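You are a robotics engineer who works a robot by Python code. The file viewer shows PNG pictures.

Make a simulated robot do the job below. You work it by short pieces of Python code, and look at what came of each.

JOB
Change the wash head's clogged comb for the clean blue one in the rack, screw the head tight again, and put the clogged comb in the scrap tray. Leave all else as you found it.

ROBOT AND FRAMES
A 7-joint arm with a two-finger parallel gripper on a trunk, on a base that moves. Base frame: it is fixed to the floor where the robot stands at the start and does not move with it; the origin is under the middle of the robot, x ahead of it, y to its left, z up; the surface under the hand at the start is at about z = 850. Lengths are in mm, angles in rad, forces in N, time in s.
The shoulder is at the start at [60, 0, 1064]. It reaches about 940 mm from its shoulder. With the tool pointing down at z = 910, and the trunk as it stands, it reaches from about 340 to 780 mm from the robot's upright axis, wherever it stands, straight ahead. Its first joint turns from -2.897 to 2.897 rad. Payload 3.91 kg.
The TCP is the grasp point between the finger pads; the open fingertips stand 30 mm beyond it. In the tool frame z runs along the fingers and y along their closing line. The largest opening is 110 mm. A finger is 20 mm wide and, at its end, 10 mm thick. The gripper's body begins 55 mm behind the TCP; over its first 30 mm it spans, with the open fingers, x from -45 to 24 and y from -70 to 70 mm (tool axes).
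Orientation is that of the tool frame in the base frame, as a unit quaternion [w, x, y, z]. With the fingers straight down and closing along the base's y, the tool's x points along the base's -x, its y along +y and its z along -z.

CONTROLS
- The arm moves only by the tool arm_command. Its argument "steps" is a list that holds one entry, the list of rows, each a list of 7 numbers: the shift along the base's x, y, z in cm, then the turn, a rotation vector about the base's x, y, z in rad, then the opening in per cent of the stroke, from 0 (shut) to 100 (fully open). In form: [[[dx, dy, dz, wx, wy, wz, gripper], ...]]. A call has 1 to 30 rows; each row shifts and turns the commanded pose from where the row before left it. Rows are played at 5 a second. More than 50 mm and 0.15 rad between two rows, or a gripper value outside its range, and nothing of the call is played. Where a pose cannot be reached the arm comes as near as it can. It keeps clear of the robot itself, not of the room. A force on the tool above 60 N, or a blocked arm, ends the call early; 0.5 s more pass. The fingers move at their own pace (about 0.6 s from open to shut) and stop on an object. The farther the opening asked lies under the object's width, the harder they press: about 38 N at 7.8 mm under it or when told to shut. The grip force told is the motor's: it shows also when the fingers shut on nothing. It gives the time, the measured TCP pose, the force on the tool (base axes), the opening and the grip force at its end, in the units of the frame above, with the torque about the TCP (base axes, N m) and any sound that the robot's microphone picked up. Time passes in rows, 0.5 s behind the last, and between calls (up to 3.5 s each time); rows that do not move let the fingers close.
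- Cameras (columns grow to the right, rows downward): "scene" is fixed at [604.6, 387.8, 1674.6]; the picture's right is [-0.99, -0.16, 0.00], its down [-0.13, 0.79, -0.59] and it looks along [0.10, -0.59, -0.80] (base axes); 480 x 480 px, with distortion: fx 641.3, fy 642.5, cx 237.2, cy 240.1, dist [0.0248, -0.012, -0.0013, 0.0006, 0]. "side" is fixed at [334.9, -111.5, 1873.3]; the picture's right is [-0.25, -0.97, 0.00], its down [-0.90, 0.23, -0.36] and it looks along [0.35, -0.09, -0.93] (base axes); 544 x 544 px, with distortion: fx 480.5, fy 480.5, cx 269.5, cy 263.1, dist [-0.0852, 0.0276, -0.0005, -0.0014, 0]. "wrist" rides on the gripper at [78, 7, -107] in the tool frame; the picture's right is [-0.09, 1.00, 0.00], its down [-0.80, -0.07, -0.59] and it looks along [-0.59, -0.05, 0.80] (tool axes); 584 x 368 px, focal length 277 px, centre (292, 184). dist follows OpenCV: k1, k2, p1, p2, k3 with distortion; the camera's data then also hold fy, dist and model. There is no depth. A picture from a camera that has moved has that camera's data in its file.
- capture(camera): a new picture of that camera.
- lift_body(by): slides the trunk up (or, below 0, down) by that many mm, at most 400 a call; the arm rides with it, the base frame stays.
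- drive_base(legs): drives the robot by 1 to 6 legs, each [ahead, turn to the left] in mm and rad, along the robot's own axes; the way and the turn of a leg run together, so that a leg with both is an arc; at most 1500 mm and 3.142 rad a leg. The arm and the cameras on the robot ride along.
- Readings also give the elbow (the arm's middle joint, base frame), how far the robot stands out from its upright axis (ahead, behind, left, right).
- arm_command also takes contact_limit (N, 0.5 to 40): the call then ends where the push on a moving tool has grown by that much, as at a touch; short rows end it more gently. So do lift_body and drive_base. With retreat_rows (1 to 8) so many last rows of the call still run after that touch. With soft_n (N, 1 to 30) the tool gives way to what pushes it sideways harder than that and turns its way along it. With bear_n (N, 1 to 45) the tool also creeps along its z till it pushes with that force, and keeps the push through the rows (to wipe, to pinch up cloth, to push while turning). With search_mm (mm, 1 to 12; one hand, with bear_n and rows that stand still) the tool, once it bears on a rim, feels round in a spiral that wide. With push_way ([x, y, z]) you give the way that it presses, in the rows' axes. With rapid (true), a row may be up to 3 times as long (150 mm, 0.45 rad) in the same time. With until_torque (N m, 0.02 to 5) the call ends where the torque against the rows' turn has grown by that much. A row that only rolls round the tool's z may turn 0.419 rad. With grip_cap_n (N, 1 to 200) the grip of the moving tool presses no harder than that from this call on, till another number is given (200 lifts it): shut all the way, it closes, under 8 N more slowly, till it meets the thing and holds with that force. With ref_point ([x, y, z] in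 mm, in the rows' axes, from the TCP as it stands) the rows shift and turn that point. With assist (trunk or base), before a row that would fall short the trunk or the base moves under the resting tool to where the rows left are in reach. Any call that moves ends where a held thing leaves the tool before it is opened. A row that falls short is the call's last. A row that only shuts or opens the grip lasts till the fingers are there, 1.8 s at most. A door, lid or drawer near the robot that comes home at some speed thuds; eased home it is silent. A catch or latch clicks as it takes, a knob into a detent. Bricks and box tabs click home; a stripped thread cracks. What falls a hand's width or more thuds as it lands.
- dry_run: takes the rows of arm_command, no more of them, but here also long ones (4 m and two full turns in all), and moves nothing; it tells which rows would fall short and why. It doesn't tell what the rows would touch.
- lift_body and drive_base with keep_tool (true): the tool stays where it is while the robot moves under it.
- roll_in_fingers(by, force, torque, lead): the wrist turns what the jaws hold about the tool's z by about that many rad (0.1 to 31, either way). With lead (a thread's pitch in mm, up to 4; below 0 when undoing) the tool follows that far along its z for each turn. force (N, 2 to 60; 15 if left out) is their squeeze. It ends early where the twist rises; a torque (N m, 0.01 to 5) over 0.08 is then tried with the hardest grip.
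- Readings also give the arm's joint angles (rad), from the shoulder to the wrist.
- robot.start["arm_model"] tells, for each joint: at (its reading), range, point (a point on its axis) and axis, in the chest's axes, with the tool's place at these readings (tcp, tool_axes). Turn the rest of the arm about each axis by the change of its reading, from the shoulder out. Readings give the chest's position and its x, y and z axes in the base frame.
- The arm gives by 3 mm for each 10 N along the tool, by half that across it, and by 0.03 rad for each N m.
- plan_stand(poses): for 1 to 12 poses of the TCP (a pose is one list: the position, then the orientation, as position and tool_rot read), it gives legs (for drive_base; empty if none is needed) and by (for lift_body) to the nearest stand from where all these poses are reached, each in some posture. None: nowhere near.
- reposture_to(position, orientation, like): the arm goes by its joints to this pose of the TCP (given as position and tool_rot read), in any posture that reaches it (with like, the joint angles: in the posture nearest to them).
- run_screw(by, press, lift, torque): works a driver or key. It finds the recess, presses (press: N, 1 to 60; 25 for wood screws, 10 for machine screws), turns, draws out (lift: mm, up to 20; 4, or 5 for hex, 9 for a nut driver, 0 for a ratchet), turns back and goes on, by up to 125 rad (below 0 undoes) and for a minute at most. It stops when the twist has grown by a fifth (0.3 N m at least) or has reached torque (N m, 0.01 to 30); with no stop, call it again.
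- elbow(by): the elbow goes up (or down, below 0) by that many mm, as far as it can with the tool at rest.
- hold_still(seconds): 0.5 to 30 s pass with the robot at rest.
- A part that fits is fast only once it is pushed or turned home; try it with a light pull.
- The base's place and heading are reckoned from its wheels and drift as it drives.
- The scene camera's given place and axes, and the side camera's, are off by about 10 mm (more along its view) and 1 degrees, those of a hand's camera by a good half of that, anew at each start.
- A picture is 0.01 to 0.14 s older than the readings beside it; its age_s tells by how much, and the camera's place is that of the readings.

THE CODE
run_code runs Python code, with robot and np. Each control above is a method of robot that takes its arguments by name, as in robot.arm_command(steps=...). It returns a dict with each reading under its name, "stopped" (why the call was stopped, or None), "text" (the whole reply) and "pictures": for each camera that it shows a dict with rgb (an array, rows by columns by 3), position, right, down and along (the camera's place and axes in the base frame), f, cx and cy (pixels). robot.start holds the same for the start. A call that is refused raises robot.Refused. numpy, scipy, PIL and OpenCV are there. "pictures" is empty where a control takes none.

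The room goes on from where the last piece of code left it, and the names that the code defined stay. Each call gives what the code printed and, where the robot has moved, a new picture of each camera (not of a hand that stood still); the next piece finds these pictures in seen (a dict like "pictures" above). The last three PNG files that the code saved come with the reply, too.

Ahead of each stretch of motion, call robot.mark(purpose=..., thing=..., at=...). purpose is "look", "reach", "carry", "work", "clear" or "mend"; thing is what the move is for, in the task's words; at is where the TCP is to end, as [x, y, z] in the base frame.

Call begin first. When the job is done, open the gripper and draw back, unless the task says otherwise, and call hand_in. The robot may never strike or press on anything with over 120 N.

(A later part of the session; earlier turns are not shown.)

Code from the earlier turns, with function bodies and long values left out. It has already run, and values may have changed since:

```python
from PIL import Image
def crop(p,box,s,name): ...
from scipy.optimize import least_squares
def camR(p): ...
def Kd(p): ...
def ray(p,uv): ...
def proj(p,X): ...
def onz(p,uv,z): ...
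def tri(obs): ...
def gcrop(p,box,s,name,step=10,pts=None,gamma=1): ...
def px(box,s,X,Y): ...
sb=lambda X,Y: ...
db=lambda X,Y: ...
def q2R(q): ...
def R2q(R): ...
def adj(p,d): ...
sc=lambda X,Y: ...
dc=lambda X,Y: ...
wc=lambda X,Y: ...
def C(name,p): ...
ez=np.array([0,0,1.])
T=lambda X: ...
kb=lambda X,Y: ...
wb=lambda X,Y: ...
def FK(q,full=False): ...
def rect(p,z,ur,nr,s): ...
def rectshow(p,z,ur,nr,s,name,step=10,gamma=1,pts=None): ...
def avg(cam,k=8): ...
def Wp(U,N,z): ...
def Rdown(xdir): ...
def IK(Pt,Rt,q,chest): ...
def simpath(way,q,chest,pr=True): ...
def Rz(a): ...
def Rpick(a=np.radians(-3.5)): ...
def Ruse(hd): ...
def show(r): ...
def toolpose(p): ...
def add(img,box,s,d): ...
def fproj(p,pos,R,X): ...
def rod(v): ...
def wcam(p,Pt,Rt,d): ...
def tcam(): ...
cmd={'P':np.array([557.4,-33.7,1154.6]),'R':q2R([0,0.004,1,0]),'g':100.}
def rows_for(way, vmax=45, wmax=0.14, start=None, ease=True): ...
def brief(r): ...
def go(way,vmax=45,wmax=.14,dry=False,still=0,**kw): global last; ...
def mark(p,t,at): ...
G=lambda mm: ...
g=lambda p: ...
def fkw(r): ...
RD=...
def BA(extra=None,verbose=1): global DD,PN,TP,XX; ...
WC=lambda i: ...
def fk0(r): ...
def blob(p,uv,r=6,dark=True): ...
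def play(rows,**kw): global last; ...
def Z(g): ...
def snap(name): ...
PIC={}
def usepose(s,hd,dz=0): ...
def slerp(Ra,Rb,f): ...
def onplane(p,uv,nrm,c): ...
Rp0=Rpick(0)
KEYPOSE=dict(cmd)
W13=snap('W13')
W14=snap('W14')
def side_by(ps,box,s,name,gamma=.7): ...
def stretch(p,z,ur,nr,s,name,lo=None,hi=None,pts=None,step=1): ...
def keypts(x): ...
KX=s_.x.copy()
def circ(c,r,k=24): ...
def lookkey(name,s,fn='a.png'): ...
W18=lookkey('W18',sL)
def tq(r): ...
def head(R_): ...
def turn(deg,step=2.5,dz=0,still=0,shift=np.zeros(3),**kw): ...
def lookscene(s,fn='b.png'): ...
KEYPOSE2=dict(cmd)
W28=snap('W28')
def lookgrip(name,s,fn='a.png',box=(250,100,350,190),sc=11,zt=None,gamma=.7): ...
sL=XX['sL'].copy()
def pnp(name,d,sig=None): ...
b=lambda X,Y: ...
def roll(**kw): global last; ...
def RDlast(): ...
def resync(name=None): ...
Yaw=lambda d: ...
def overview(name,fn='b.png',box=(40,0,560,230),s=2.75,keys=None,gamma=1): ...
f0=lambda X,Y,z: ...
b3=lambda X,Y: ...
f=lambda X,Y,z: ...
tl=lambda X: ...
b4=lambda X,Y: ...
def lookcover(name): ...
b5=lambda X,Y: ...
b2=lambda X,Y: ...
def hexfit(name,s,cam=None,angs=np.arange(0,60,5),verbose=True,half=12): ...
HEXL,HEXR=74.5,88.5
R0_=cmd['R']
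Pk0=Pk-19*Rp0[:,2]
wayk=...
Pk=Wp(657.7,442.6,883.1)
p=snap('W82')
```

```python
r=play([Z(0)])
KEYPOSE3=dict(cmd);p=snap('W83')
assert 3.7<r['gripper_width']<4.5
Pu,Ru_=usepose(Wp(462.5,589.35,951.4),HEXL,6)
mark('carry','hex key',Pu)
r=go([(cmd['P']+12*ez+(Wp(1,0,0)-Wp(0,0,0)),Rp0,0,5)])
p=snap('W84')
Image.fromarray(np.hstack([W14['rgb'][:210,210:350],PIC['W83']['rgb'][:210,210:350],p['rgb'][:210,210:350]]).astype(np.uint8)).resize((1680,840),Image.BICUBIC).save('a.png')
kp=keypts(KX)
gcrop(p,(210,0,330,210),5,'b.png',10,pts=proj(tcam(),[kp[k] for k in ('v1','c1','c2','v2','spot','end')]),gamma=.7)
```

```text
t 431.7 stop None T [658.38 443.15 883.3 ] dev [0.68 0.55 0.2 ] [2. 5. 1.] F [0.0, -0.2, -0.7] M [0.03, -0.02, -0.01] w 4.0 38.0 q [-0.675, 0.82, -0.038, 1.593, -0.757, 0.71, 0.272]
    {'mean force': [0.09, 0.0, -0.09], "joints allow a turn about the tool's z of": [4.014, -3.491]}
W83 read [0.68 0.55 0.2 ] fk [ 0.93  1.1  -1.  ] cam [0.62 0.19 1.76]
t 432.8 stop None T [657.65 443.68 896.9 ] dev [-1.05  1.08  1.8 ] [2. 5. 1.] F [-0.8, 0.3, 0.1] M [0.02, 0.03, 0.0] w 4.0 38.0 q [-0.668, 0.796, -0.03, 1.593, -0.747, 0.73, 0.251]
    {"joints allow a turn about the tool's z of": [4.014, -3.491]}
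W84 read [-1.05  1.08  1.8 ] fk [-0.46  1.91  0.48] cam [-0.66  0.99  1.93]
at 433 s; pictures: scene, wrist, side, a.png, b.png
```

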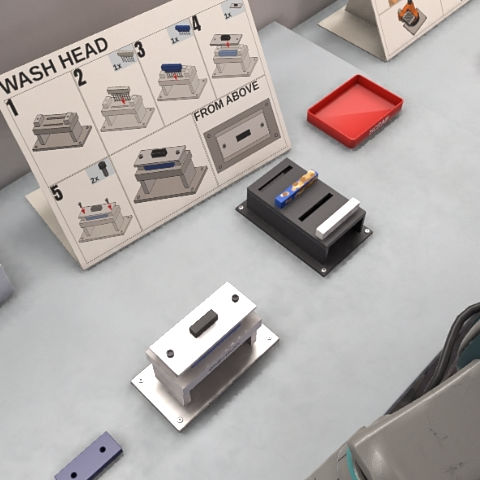

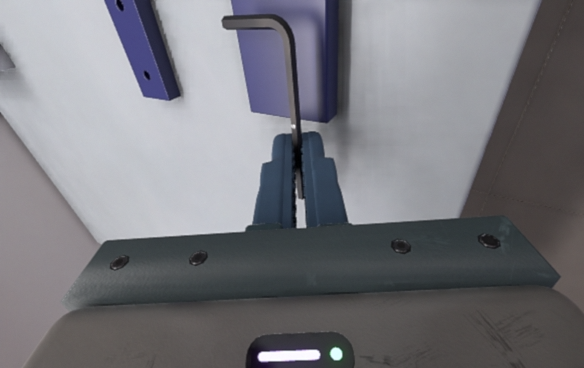

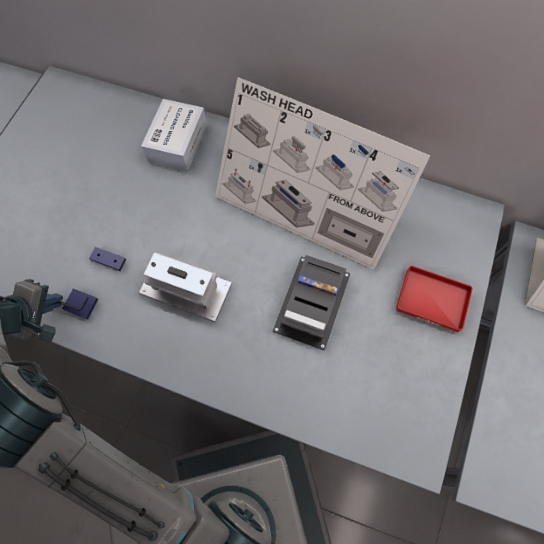

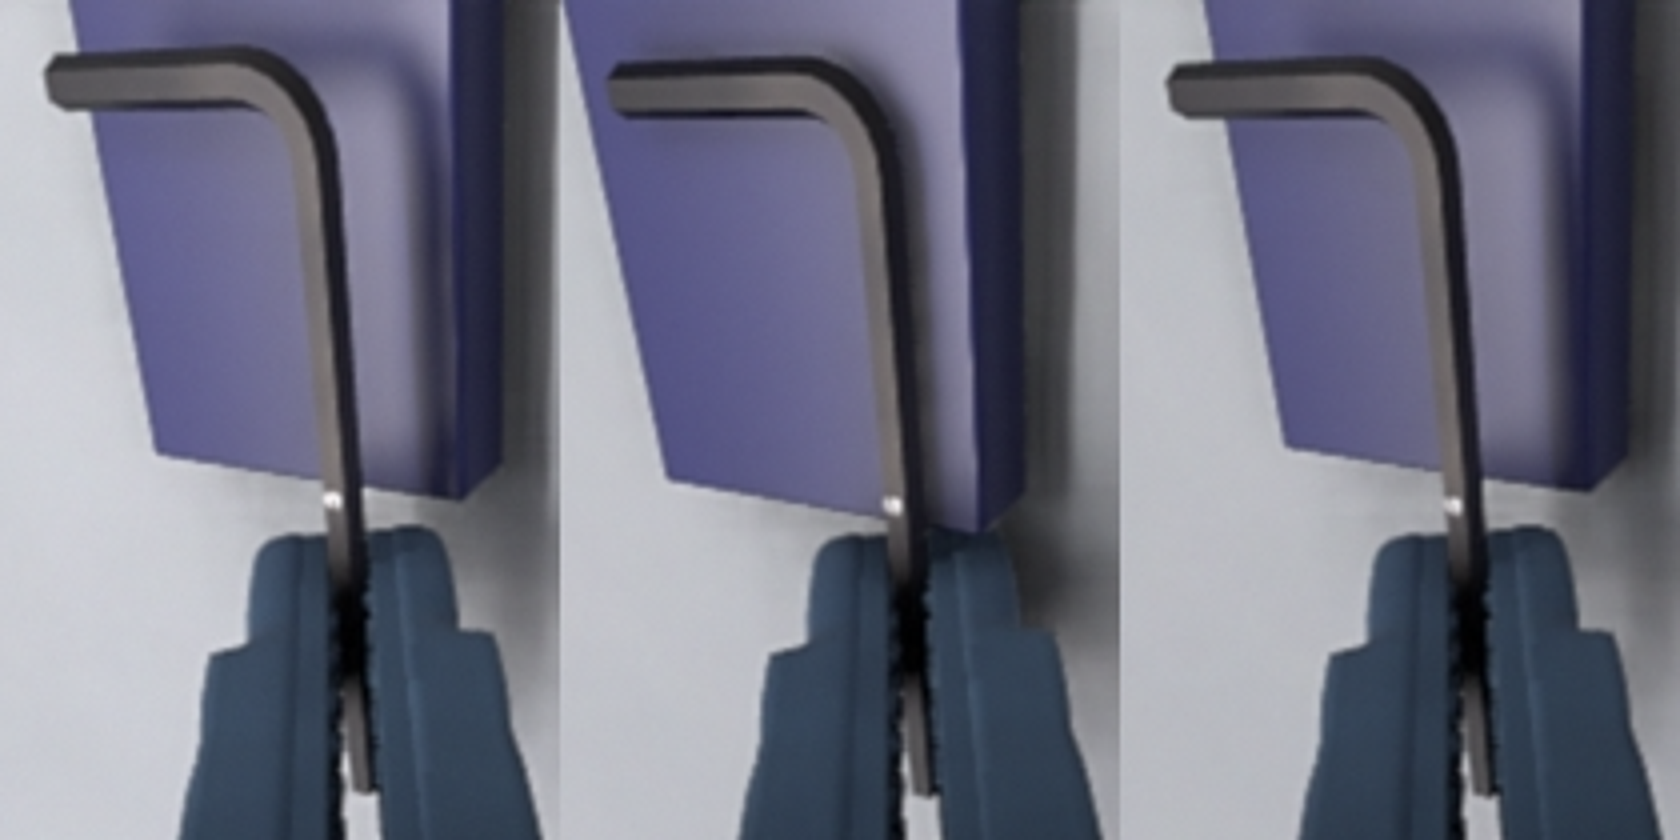

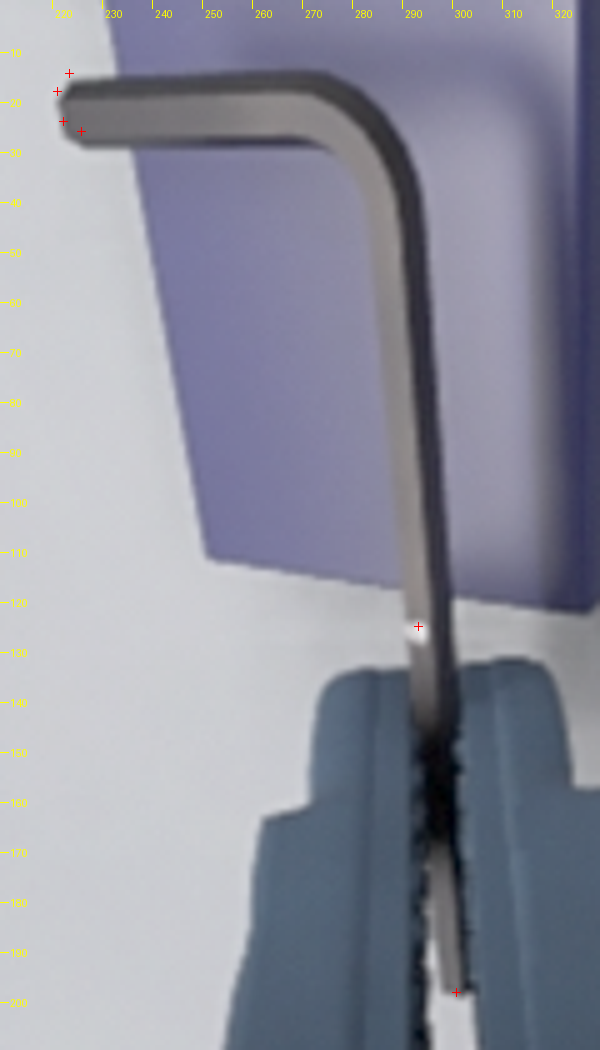

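```python
KX_old=list(KX);k0=keypts(KX_old);tc=tcam()
obs={k:proj(tc,k0[k])+np.array(d_) for k,d_ in dict(v1=(.6,2.2),v2=(.6,2.3),spot=(0,1.4),end=(0,.7),c=(0,2.8)).items()}
so=least_squares(lambda x:np.r_[np.concatenate([proj(tc,keypts(x)[k])-v for k,v in obs.items()])/.3,(x-np.array(KX_old))/[2,1.5,.02,.01]],KX_old)
KX=so.x;tipT=keypts(KX)['tip'];print(KX,tipT,proj(tc,tipT))
SL=Wp(462.5,589.35,951.4);SR=Wp(350.2,588.9,951.4)
Pu,Ru_=usepose(SL,HEXL,6);Pu=Pu+Wp(0,-1.6,0)-Wp(0,0,0)
Rm=Rdown(Rz(np.radians(-160))[:,0])
uvec=Wp(1,0,0)-Wp(0,0,0);nvec=Wp(0,1,0)-Wp(0,0,0)
wayu=[(Wp(652,462,935),slerp(Rp0,Rm,.2),0),(Wp(615,520,990),slerp(Rp0,Rm,.75),0),(Wp(588,560,1008),Rm,0),(Pu+12*ez+10*uvec,Ru_,0),(Pu,Ru_,0,7)]
rows=rows_for(wayu,28,.11);Pp,Rp_=cmd['P'].copy(),cmd['R']
for w_ in rows:
    Pp=Pp+10*np.array(w_[:3]);Rp_=rod(w_[3:6])@Rp_;print(T(Pp).round(),T(Pp+Rp_@tipT).round())
go(wayu,vmax=28,wmax=.11,dry=True)
for hd in (50,40,30,20):
    Pe,Re=usepose(SL,hd,-3)
    rr=rows_for(wayu,60,.25)+rows_for([(Pe,Re,0)],45,.14,start=dict(P=Pu,R=Ru_,g=0))
    print(hd,robot.dry_run(steps=[rr])['text'])
```

```text
[63.78 20.73 -0.    0.53] [ 63.81 -28.36  37.07] [225.21  22.34]
[657. 449. 907.] [592. 489. 887.]
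[653. 460. 932.] [585. 494. 908.]
[644. 474. 947.] [575. 501. 920.]
[635. 489. 960.] [564. 508. 930.]
[626. 503. 974.] [555. 515. 941.]
[617. 517. 988.] [546. 521. 953.]
[603. 537. 998.] [533. 533. 962.]
[ 589.  559. 1007.] [520. 546. 970.]
[ 579.  568. 1008.] [514. 550. 967.]
[ 569.  576. 1009.] [508. 553. 964.]
[ 559.  585. 1009.] [503. 555. 962.]
[ 549.  593. 1010.] [498. 558. 960.]
[ 539.  602. 1010.] [494. 561. 959.]
[ 529.  610. 1010.] [490. 565. 959.]
[ 519.  618. 1011.] [486. 568. 959.]
[ 509.  627. 1011.] [483. 572. 960.]
[ 499.  635. 1012.] [480. 576. 962.]
[ 490.  644. 1012.] [477. 581. 965.]
[ 480.  652. 1012.] [473. 587. 969.]
[ 474.  654. 1008.] [469. 588. 965.]
[ 470.  654. 1003.] [465. 588. 960.]
[ 468.  654. 1000.] [462. 588. 957.]
22 every row is in reach
50 every row is in reach
40 every row is in reach
30 every row is in reach
20 every row is in reach
at 433 s; pictures: scene, wrist, side
```

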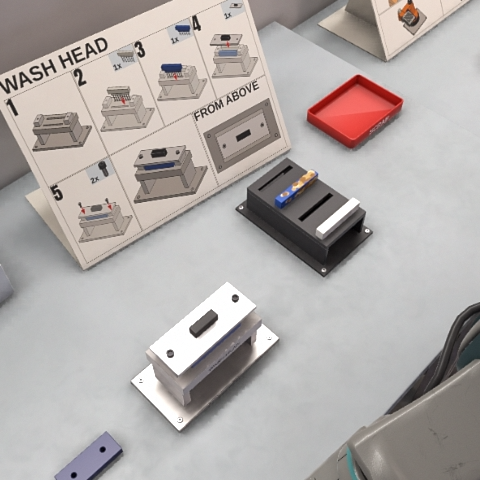

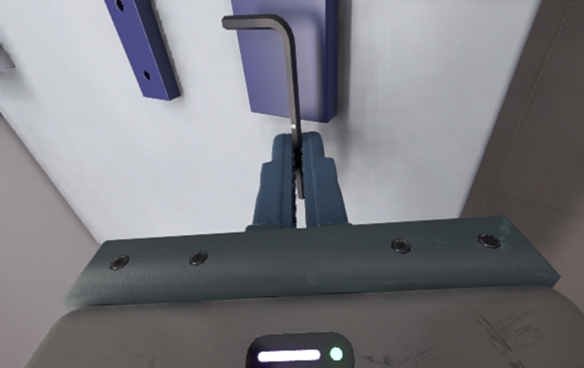

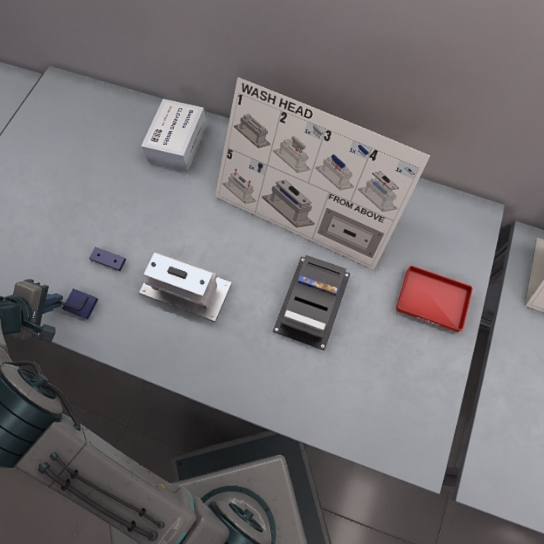

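```python
mark('carry','hex key',Pu)
r=go(wayu,vmax=28,wmax=.11)
p=lookkey('W85',SL)
lookscene(SL)
gcrop(W18,(190,0,310,60),12,'c.png',5,gamma=.6)
```

```text
t 437.6 stop None T [ 466.71  654.68 1002.8 ] dev [-0.8   0.83  2.3 ] [-6.  3. -2.] F [0.4, 0.6, -1.0] M [-0.01, -0.02, -0.02] w 4.0 38.1 q [0.672, 0.846, 0.578, 1.553, 0.77, 0.99, -0.489]
    {"joints allow a turn about the tool's z of": [3.665, -3.665]}
W85 read [-0.8   0.83  2.3 ] fk [-1.04 -0.04 -1.13] cam [-1.58 -0.49  1.83]
tip-screw [-1.04 -1.14  6.5 ] tip px [225.21  22.34] screw px [216.41  25.91]
at 438 s; pictures: scene, wrist, side, a.png, b.png, c.png
```

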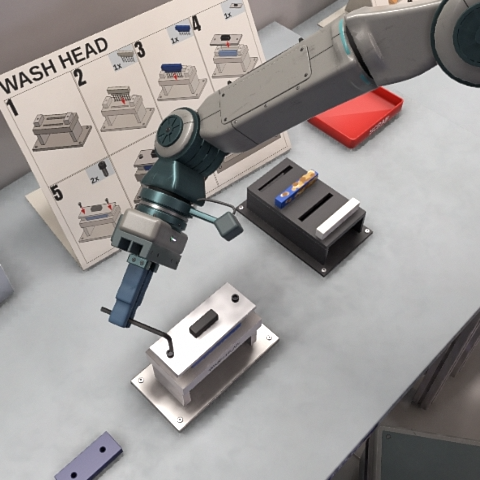

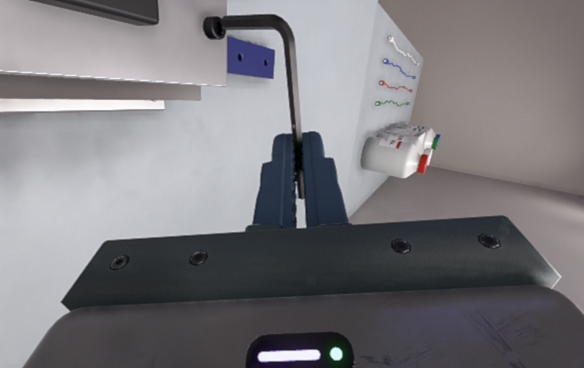

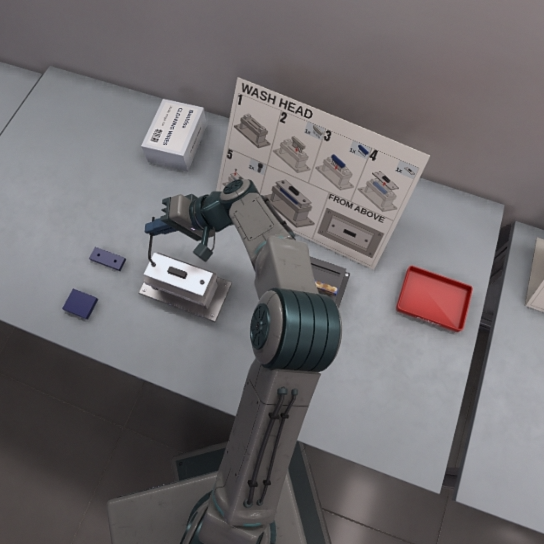

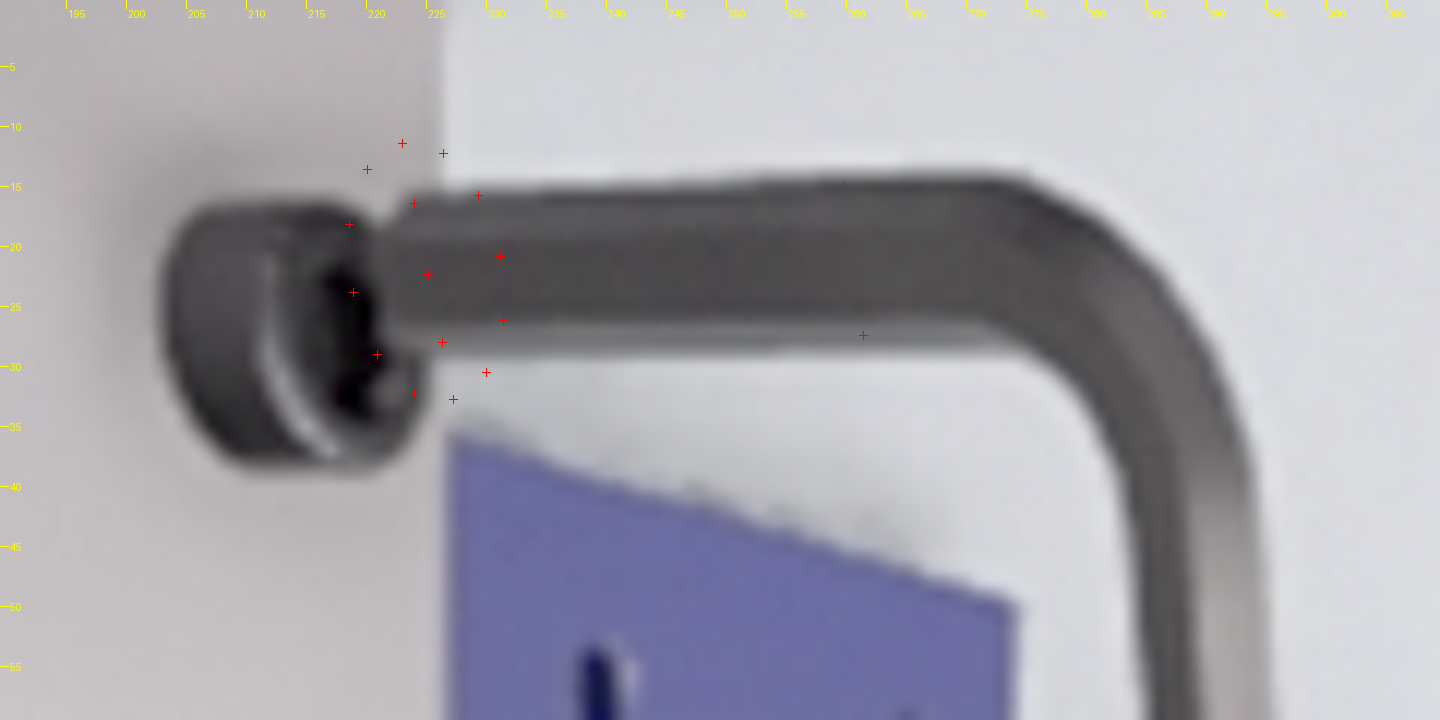

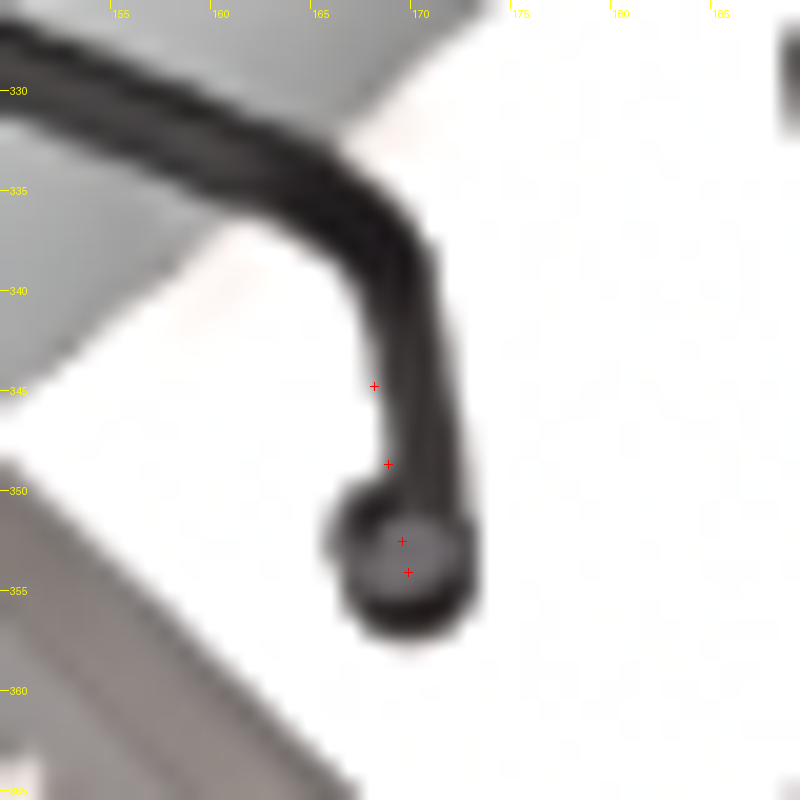

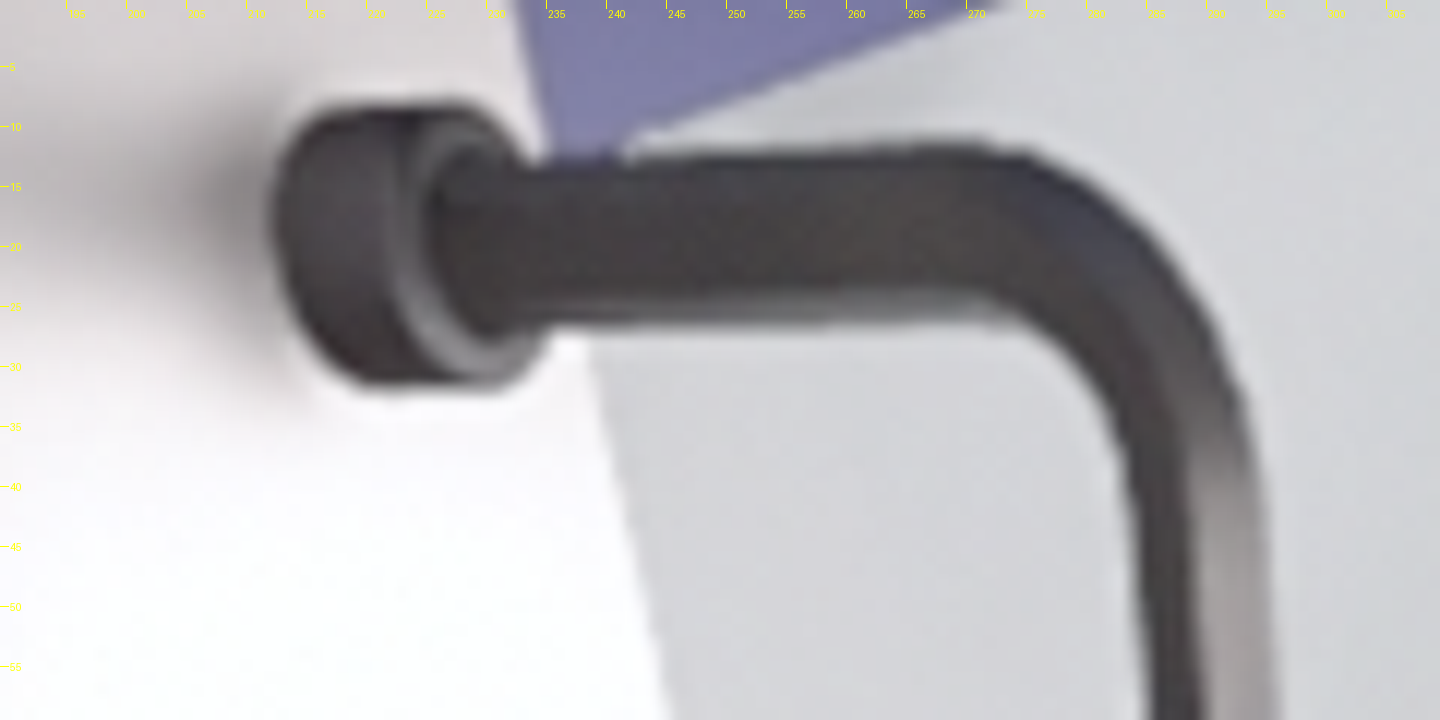

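```python
def keyoff(name,stop,uvw,dscene,hz=12):
    # stop: true screw top; uvw: screw top centre in the wrist crop; dscene: key shaft minus screw axis (crop px, x20)
    Pt,Rt=RD[name];tc=tcam();cs=C('scene',seen['scene']);uv=px((190,0),12,*uvw)
    def f(d):
        a=proj(tc,tipT-Rt.T@d)-uv
        k=proj(cs,stop+np.r_[d[:2],hz]);a0=proj(cs,stop);a1=proj(cs,stop+30*ez)
        xa=a0[0]+(k[1]-a0[1])*(a1[0]-a0[0])/(a1[1]-a0[1])
        return np.r_[a/.4,(k[0]-xa-dscene/20)/.15]
    s=least_squares(f,np.array([0,0,5.]));cov=np.linalg.inv(s.jac.T@s.jac)
    print('tip - screw top',T(s.x),'sd',np.sqrt(np.diag(cov)));return s.x
d=keyoff('W85',sL,(345,338),36)
overview('W85','b.png',box=(0,0,300,130),s=5,keys=['covFL','covBL','knBL','knFL','holeL','holeR','hBLt','hFLt'],gamma=.8)
```

```text
tip - screw top [-1.33 -1.83  5.61] sd [0.13 0.31 0.37]
at 438 s; pictures: b.png
```

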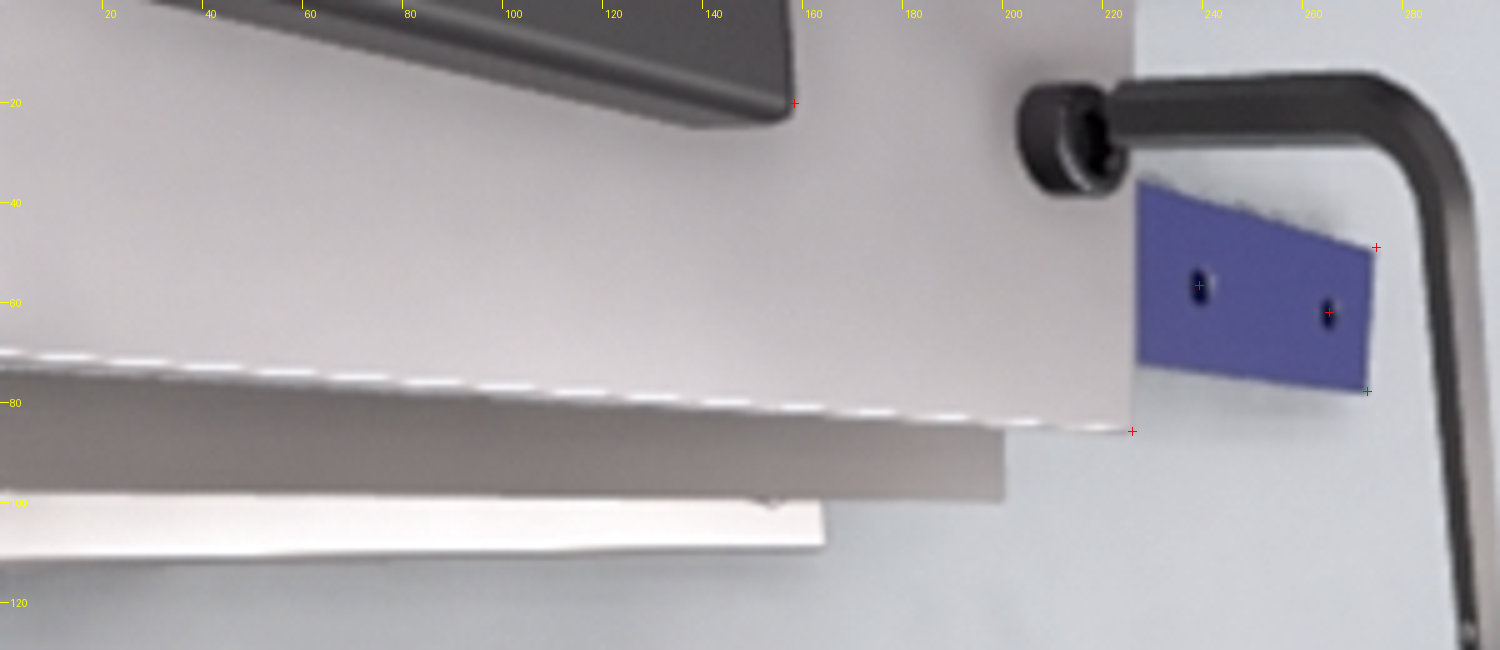

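```python
Pn=cmd['P']+1.0*uvec+1.35*nvec-3.8*ez
mark('reach','left screw of the wash head',Pn-5*ez)
r=go([(Pn,Ru_,0,2.2)],contact_limit=4)
p=lookkey('W86',SL);lookscene(SL)
```

```text
t 438.4 stop None T [467.71 655.56 999.1 ] dev [-0.8   0.37  2.4 ] [-6.  2.  0.] F [-0.3, 0.5, 0.0] M [-0.04, 0.0, -0.02] w 4.0 37.8 q [0.668, 0.853, 0.576, 1.546, 0.768, 0.988, -0.49]
    {"joints allow a turn about the tool's z of": [3.665, -3.665]}
W86 read [-0.8   0.37  2.4 ] fk [-0.85  0.23  0.25] cam [-0.6   0.29  3.66]
tip-screw [0.04 0.17 3.36] tip px [225.21  22.34] screw px [219.7   22.06]
at 438 s; pictures: scene, wrist, side, a.png, b.png
```

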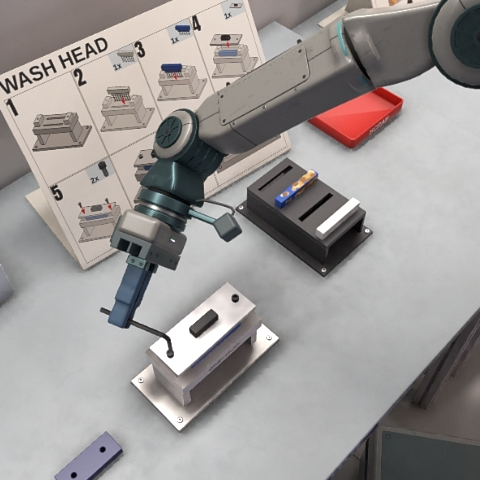

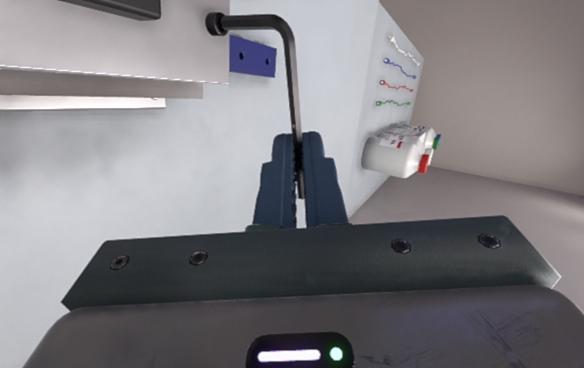

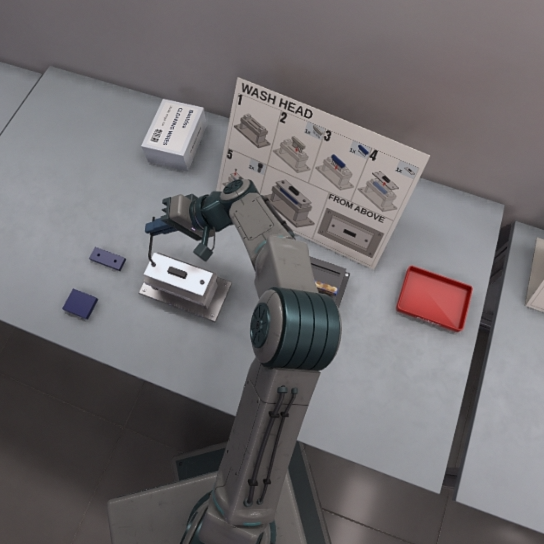

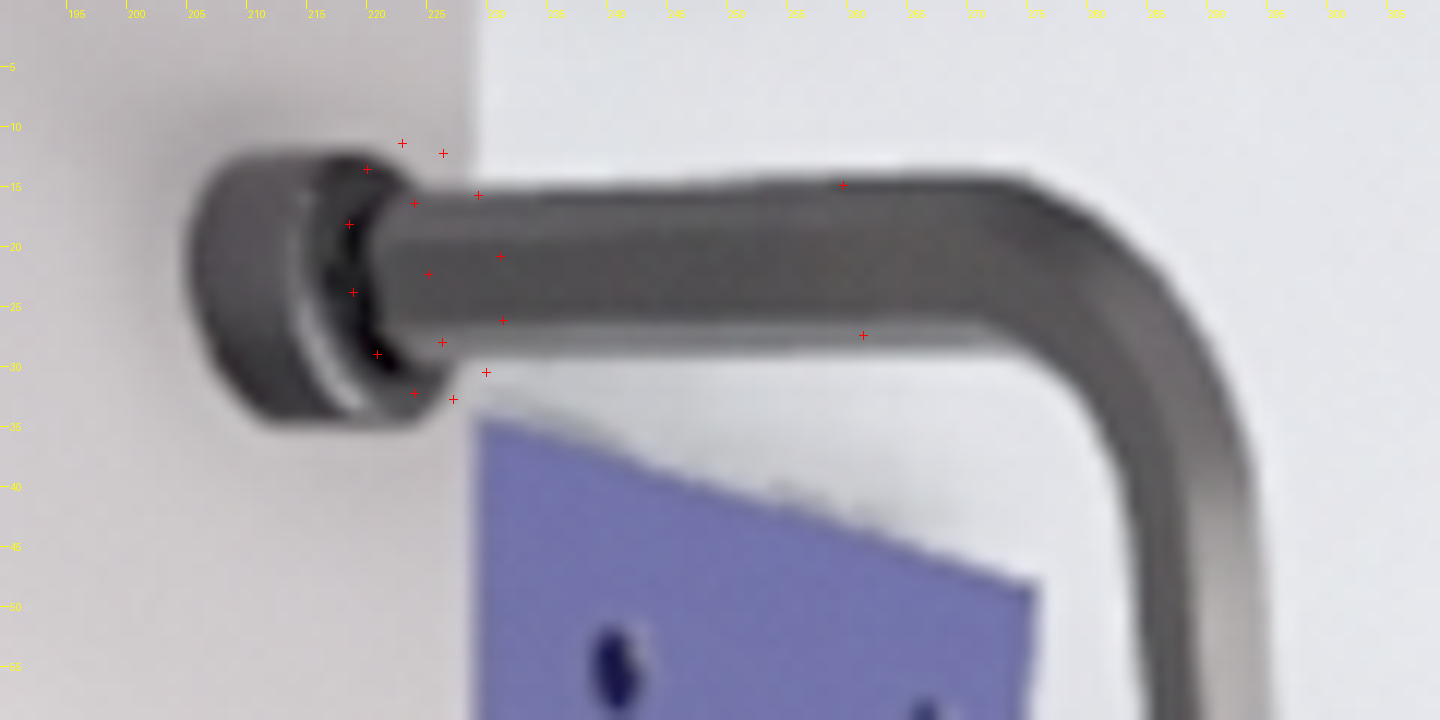

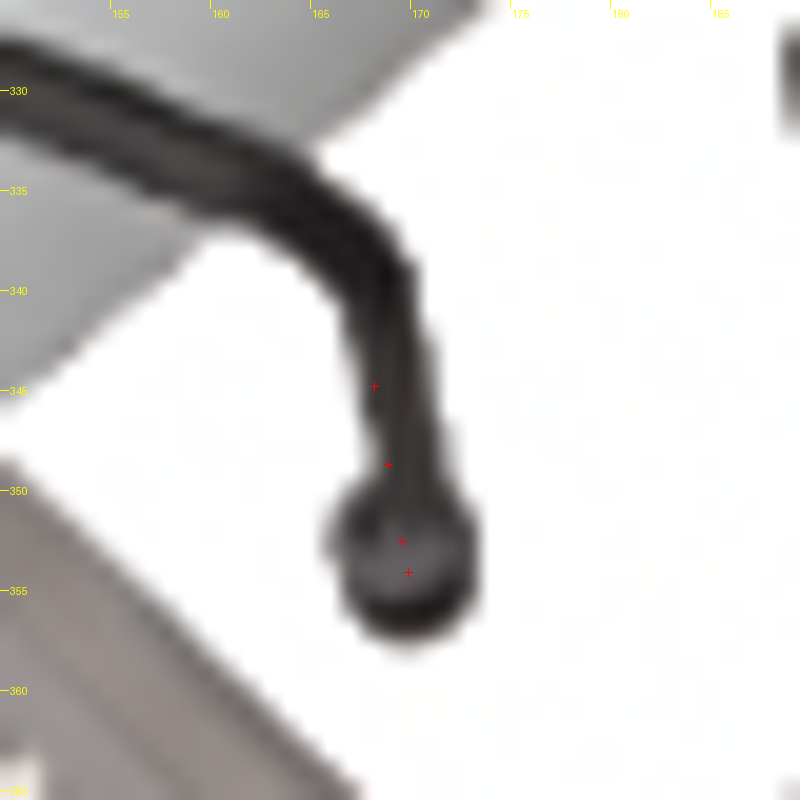

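```python
d=keyoff('W86',sL,(376,288),16)
dd=-d*.7;dd[2]=0
Pn=cmd['P']+dd-(d[2]+3.8)*ez
mark('reach','left screw of the wash head',Pn)
r=go([(cmd['P']+dd-1.5*ez,Ru_,0,1.6),(Pn,Ru_,0,1.3)],contact_limit=5)
p=lookkey('W87',SL);lookscene(SL);print(tq(r))
```

```text
tip - screw top [-0.98 -0.2   3.63] sd [0.13 0.31 0.37]
t 439.9 stop None T [467.64 655.98 991.1 ] dev [-1.56  0.65  1.84] [-3.  4. -1.] F [-1.8, 0.1, 1.1] M [0.07, 0.18, 0.06] w 4.0 38.3 q [0.663, 0.869, 0.574, 1.541, 0.766, 0.984, -0.494]
    {"joints allow a turn about the tool's z of": [3.665, -3.665]}
W87 read [-1.56  0.65  1.84] fk [0.17 0.28 0.35] cam [0.01 0.42 3.51]
tip-screw [ 0.79  0.27 -3.98] tip px [225.21  22.34] screw px [230.64  20.99]
[0.03 0.04 0.  ]
at 440 s; pictures: scene, wrist, side, a.png, b.png
```

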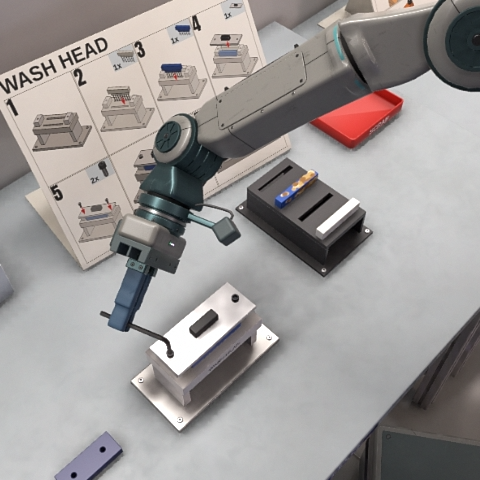

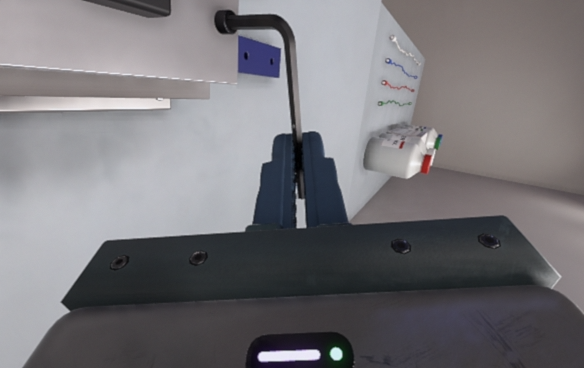

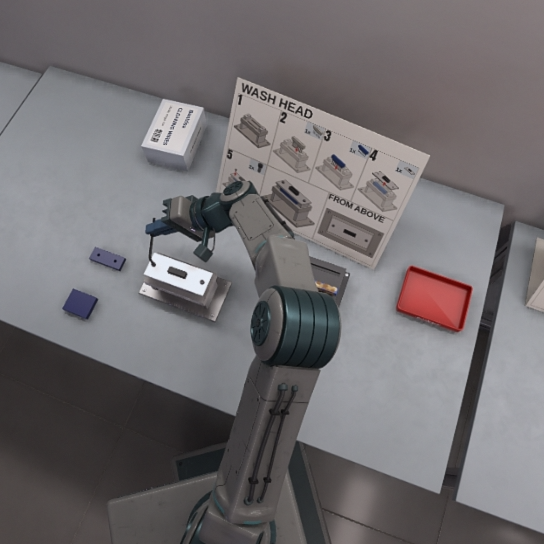

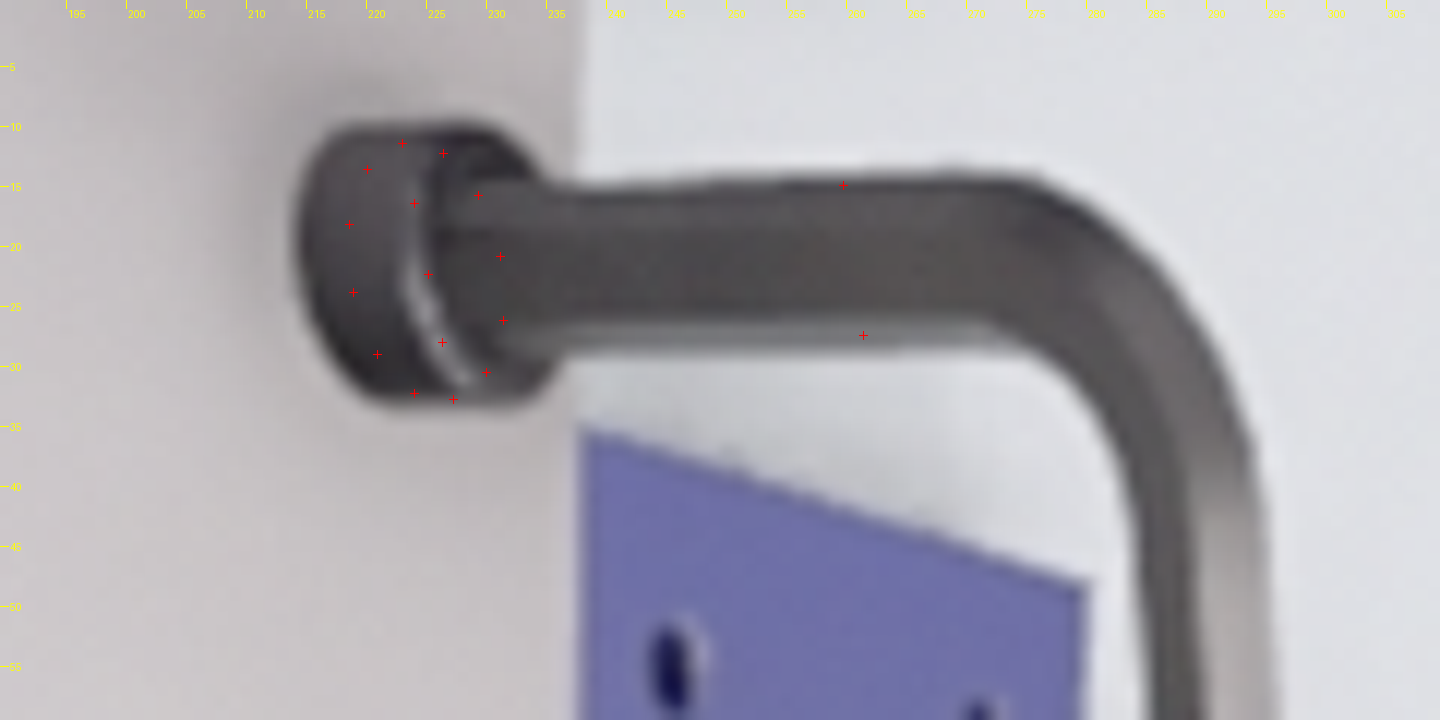

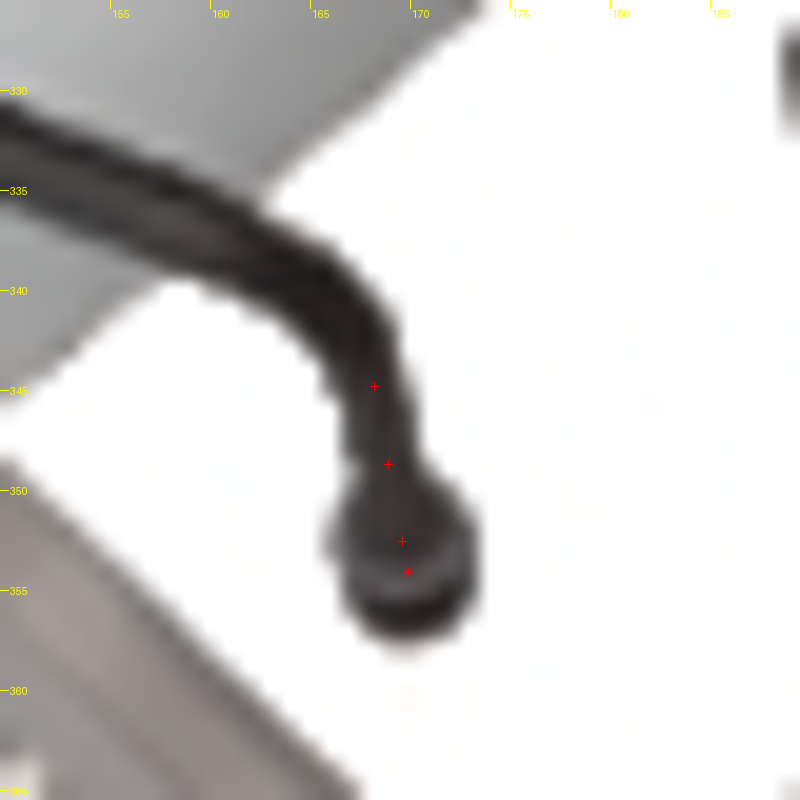

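```python
def turn2(deg,step=1.,dz=0,**kw):
    c0=dict(cmd);tipc=c0['P']+c0['R']@tipT
    Pe=tipc+Rz(np.radians(deg))@(c0['P']-tipc)
    mark('work',THING,Pe)
    r=turn(deg,step,dz,**kw)
    if r['stopped']:
        a=np.radians(head(q2R(r['tool_rot']))-head(c0['R']));cmd.update(P=tipc+Rz(a)@(c0['P']-tipc)+dz*ez*np.degrees(a)/deg,R=Rz(a)@c0['R'])
    if 'sound' in r['text'] or 'heard' in r['text']: print(r['text'])
    return r
THING='left screw of the wash head'
r=turn2(-14,1.0,-.3,until_torque=.45,contact_limit=12)
p=lookkey('W88',SL);lookscene(SL)
```

```text
t 443.2 stop None T [453.73 654.23 992.3 ] dev [ 0.68 -0.35  3.34] [ 1. -5. 10.] F [-1.8, 3.6, 2.9] M [0.04, -0.17, 0.22] w 4.0 38.0 q [0.764, 0.796, 0.635, 1.738, 0.956, 0.752, -0.576]
    {"joints allow a turn about the tool's z of": [3.665, -4.014]}
   heading cmd 60.5 meas 61.1 torque at tip [-0.25 -0.38  0.31]
W88 read [ 0.68 -0.35  3.34] fk [0.71 0.55 0.71] cam [1.61 0.79 3.56]
tip-screw [ 1.9  -0.01 -3.63] tip px [225.21  22.34] screw px [228.49  22.31]
at 443 s; pictures: scene, wrist, side, a.png, b.png
```

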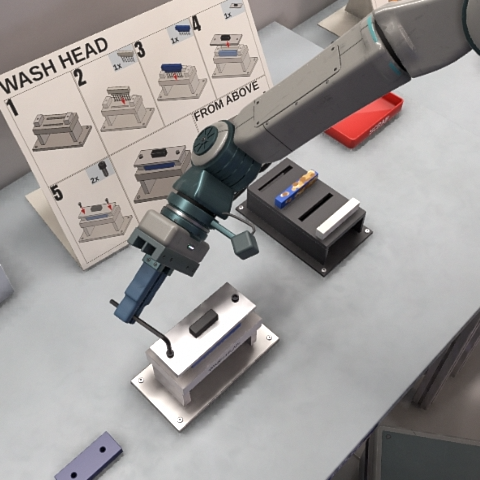

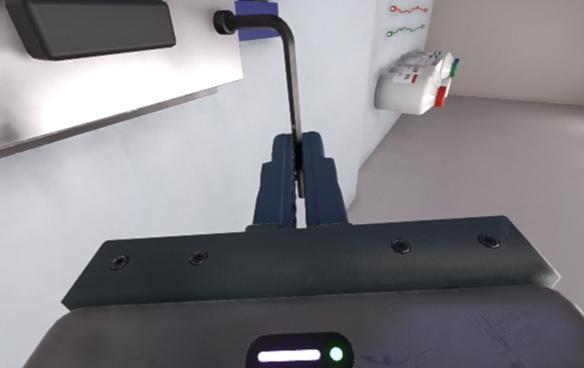

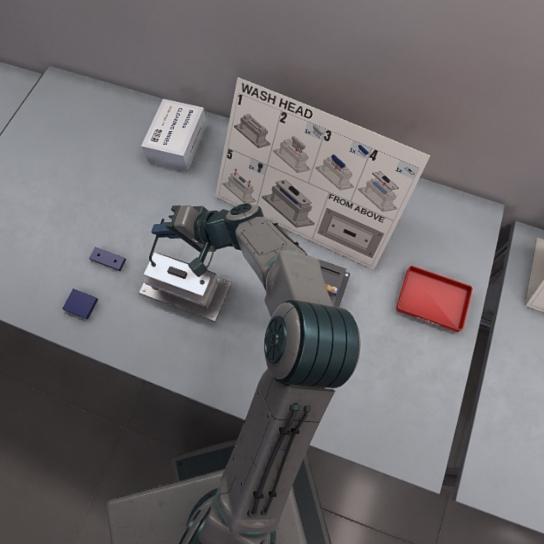

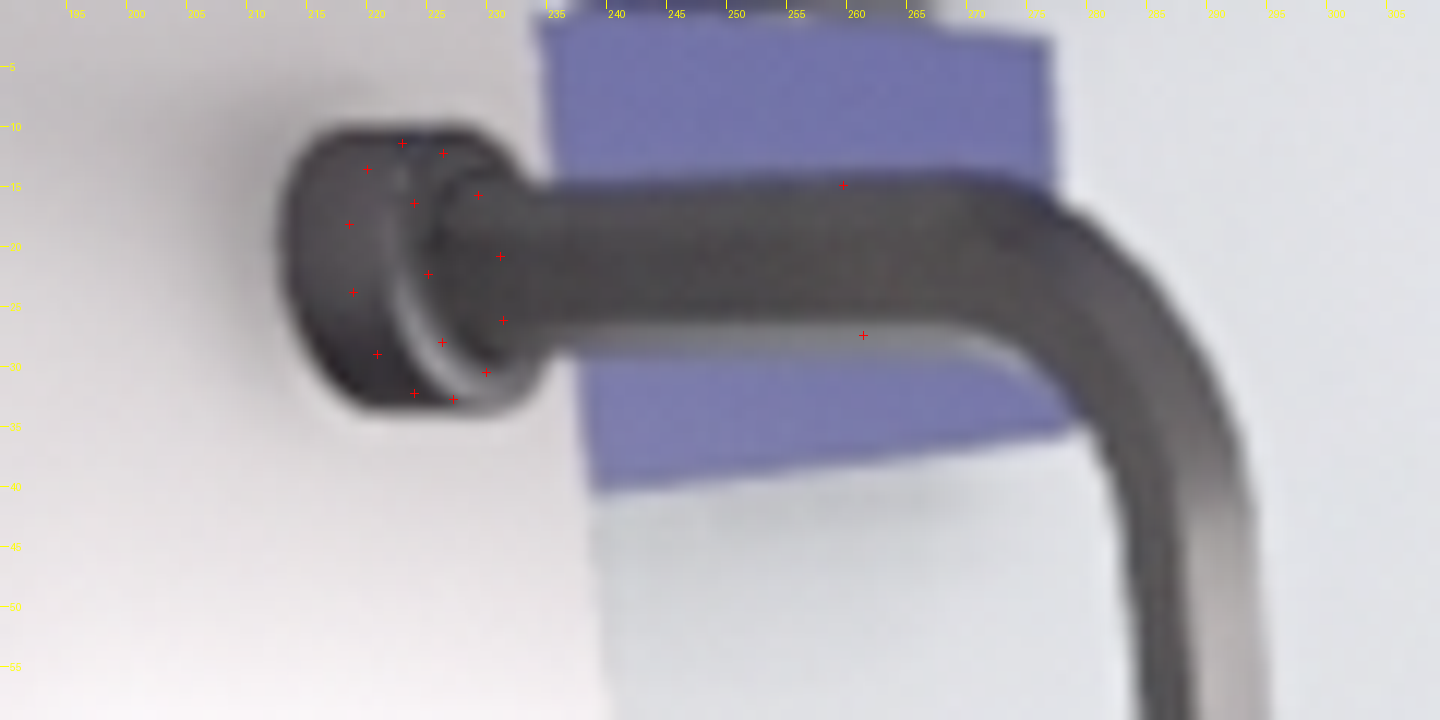

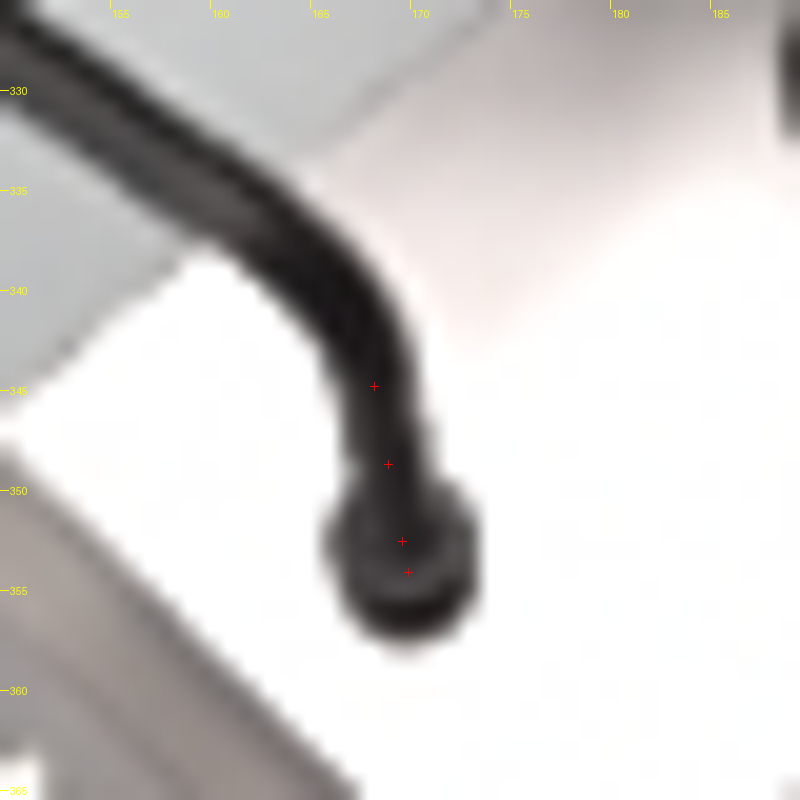

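```python
r=turn2(-4,.8,0,until_torque=.4,contact_limit=9)
p=lookkey('W89',SL)
Image.fromarray(np.hstack([PIC['W87']['rgb'][:210,200:340],PIC['W88']['rgb'][:210,200:340],p['rgb'][:210,200:340]]).astype(np.uint8)).resize((1680,840),Image.BICUBIC).save('b.png')
```

```text
t 444.5 stop None T [451.34 654.83 991.5 ] dev [2.81 1.19 2.54] [ 5. -5. 11.] F [0.0, 3.4, 5.3] M [0.06, -0.1, 0.18] w 4.0 37.8 q [0.792, 0.782, 0.66, 1.787, 1.021, 0.686, -0.607]
    {"joints allow a turn about the tool's z of": [3.665, -4.014]}
   heading cmd 56.5 meas 57.1 torque at tip [-0.35 -0.33  0.33]
W89 read [2.81 1.19 2.54] fk [2.08 1.29 0.5 ] cam [2.25 0.63 3.56]
tip-screw [ 3.59  0.99 -4.01] tip px [225.21  22.34] screw px [226.25  20.39]
at 445 s; pictures: scene, wrist, side, a.png, b.png
```

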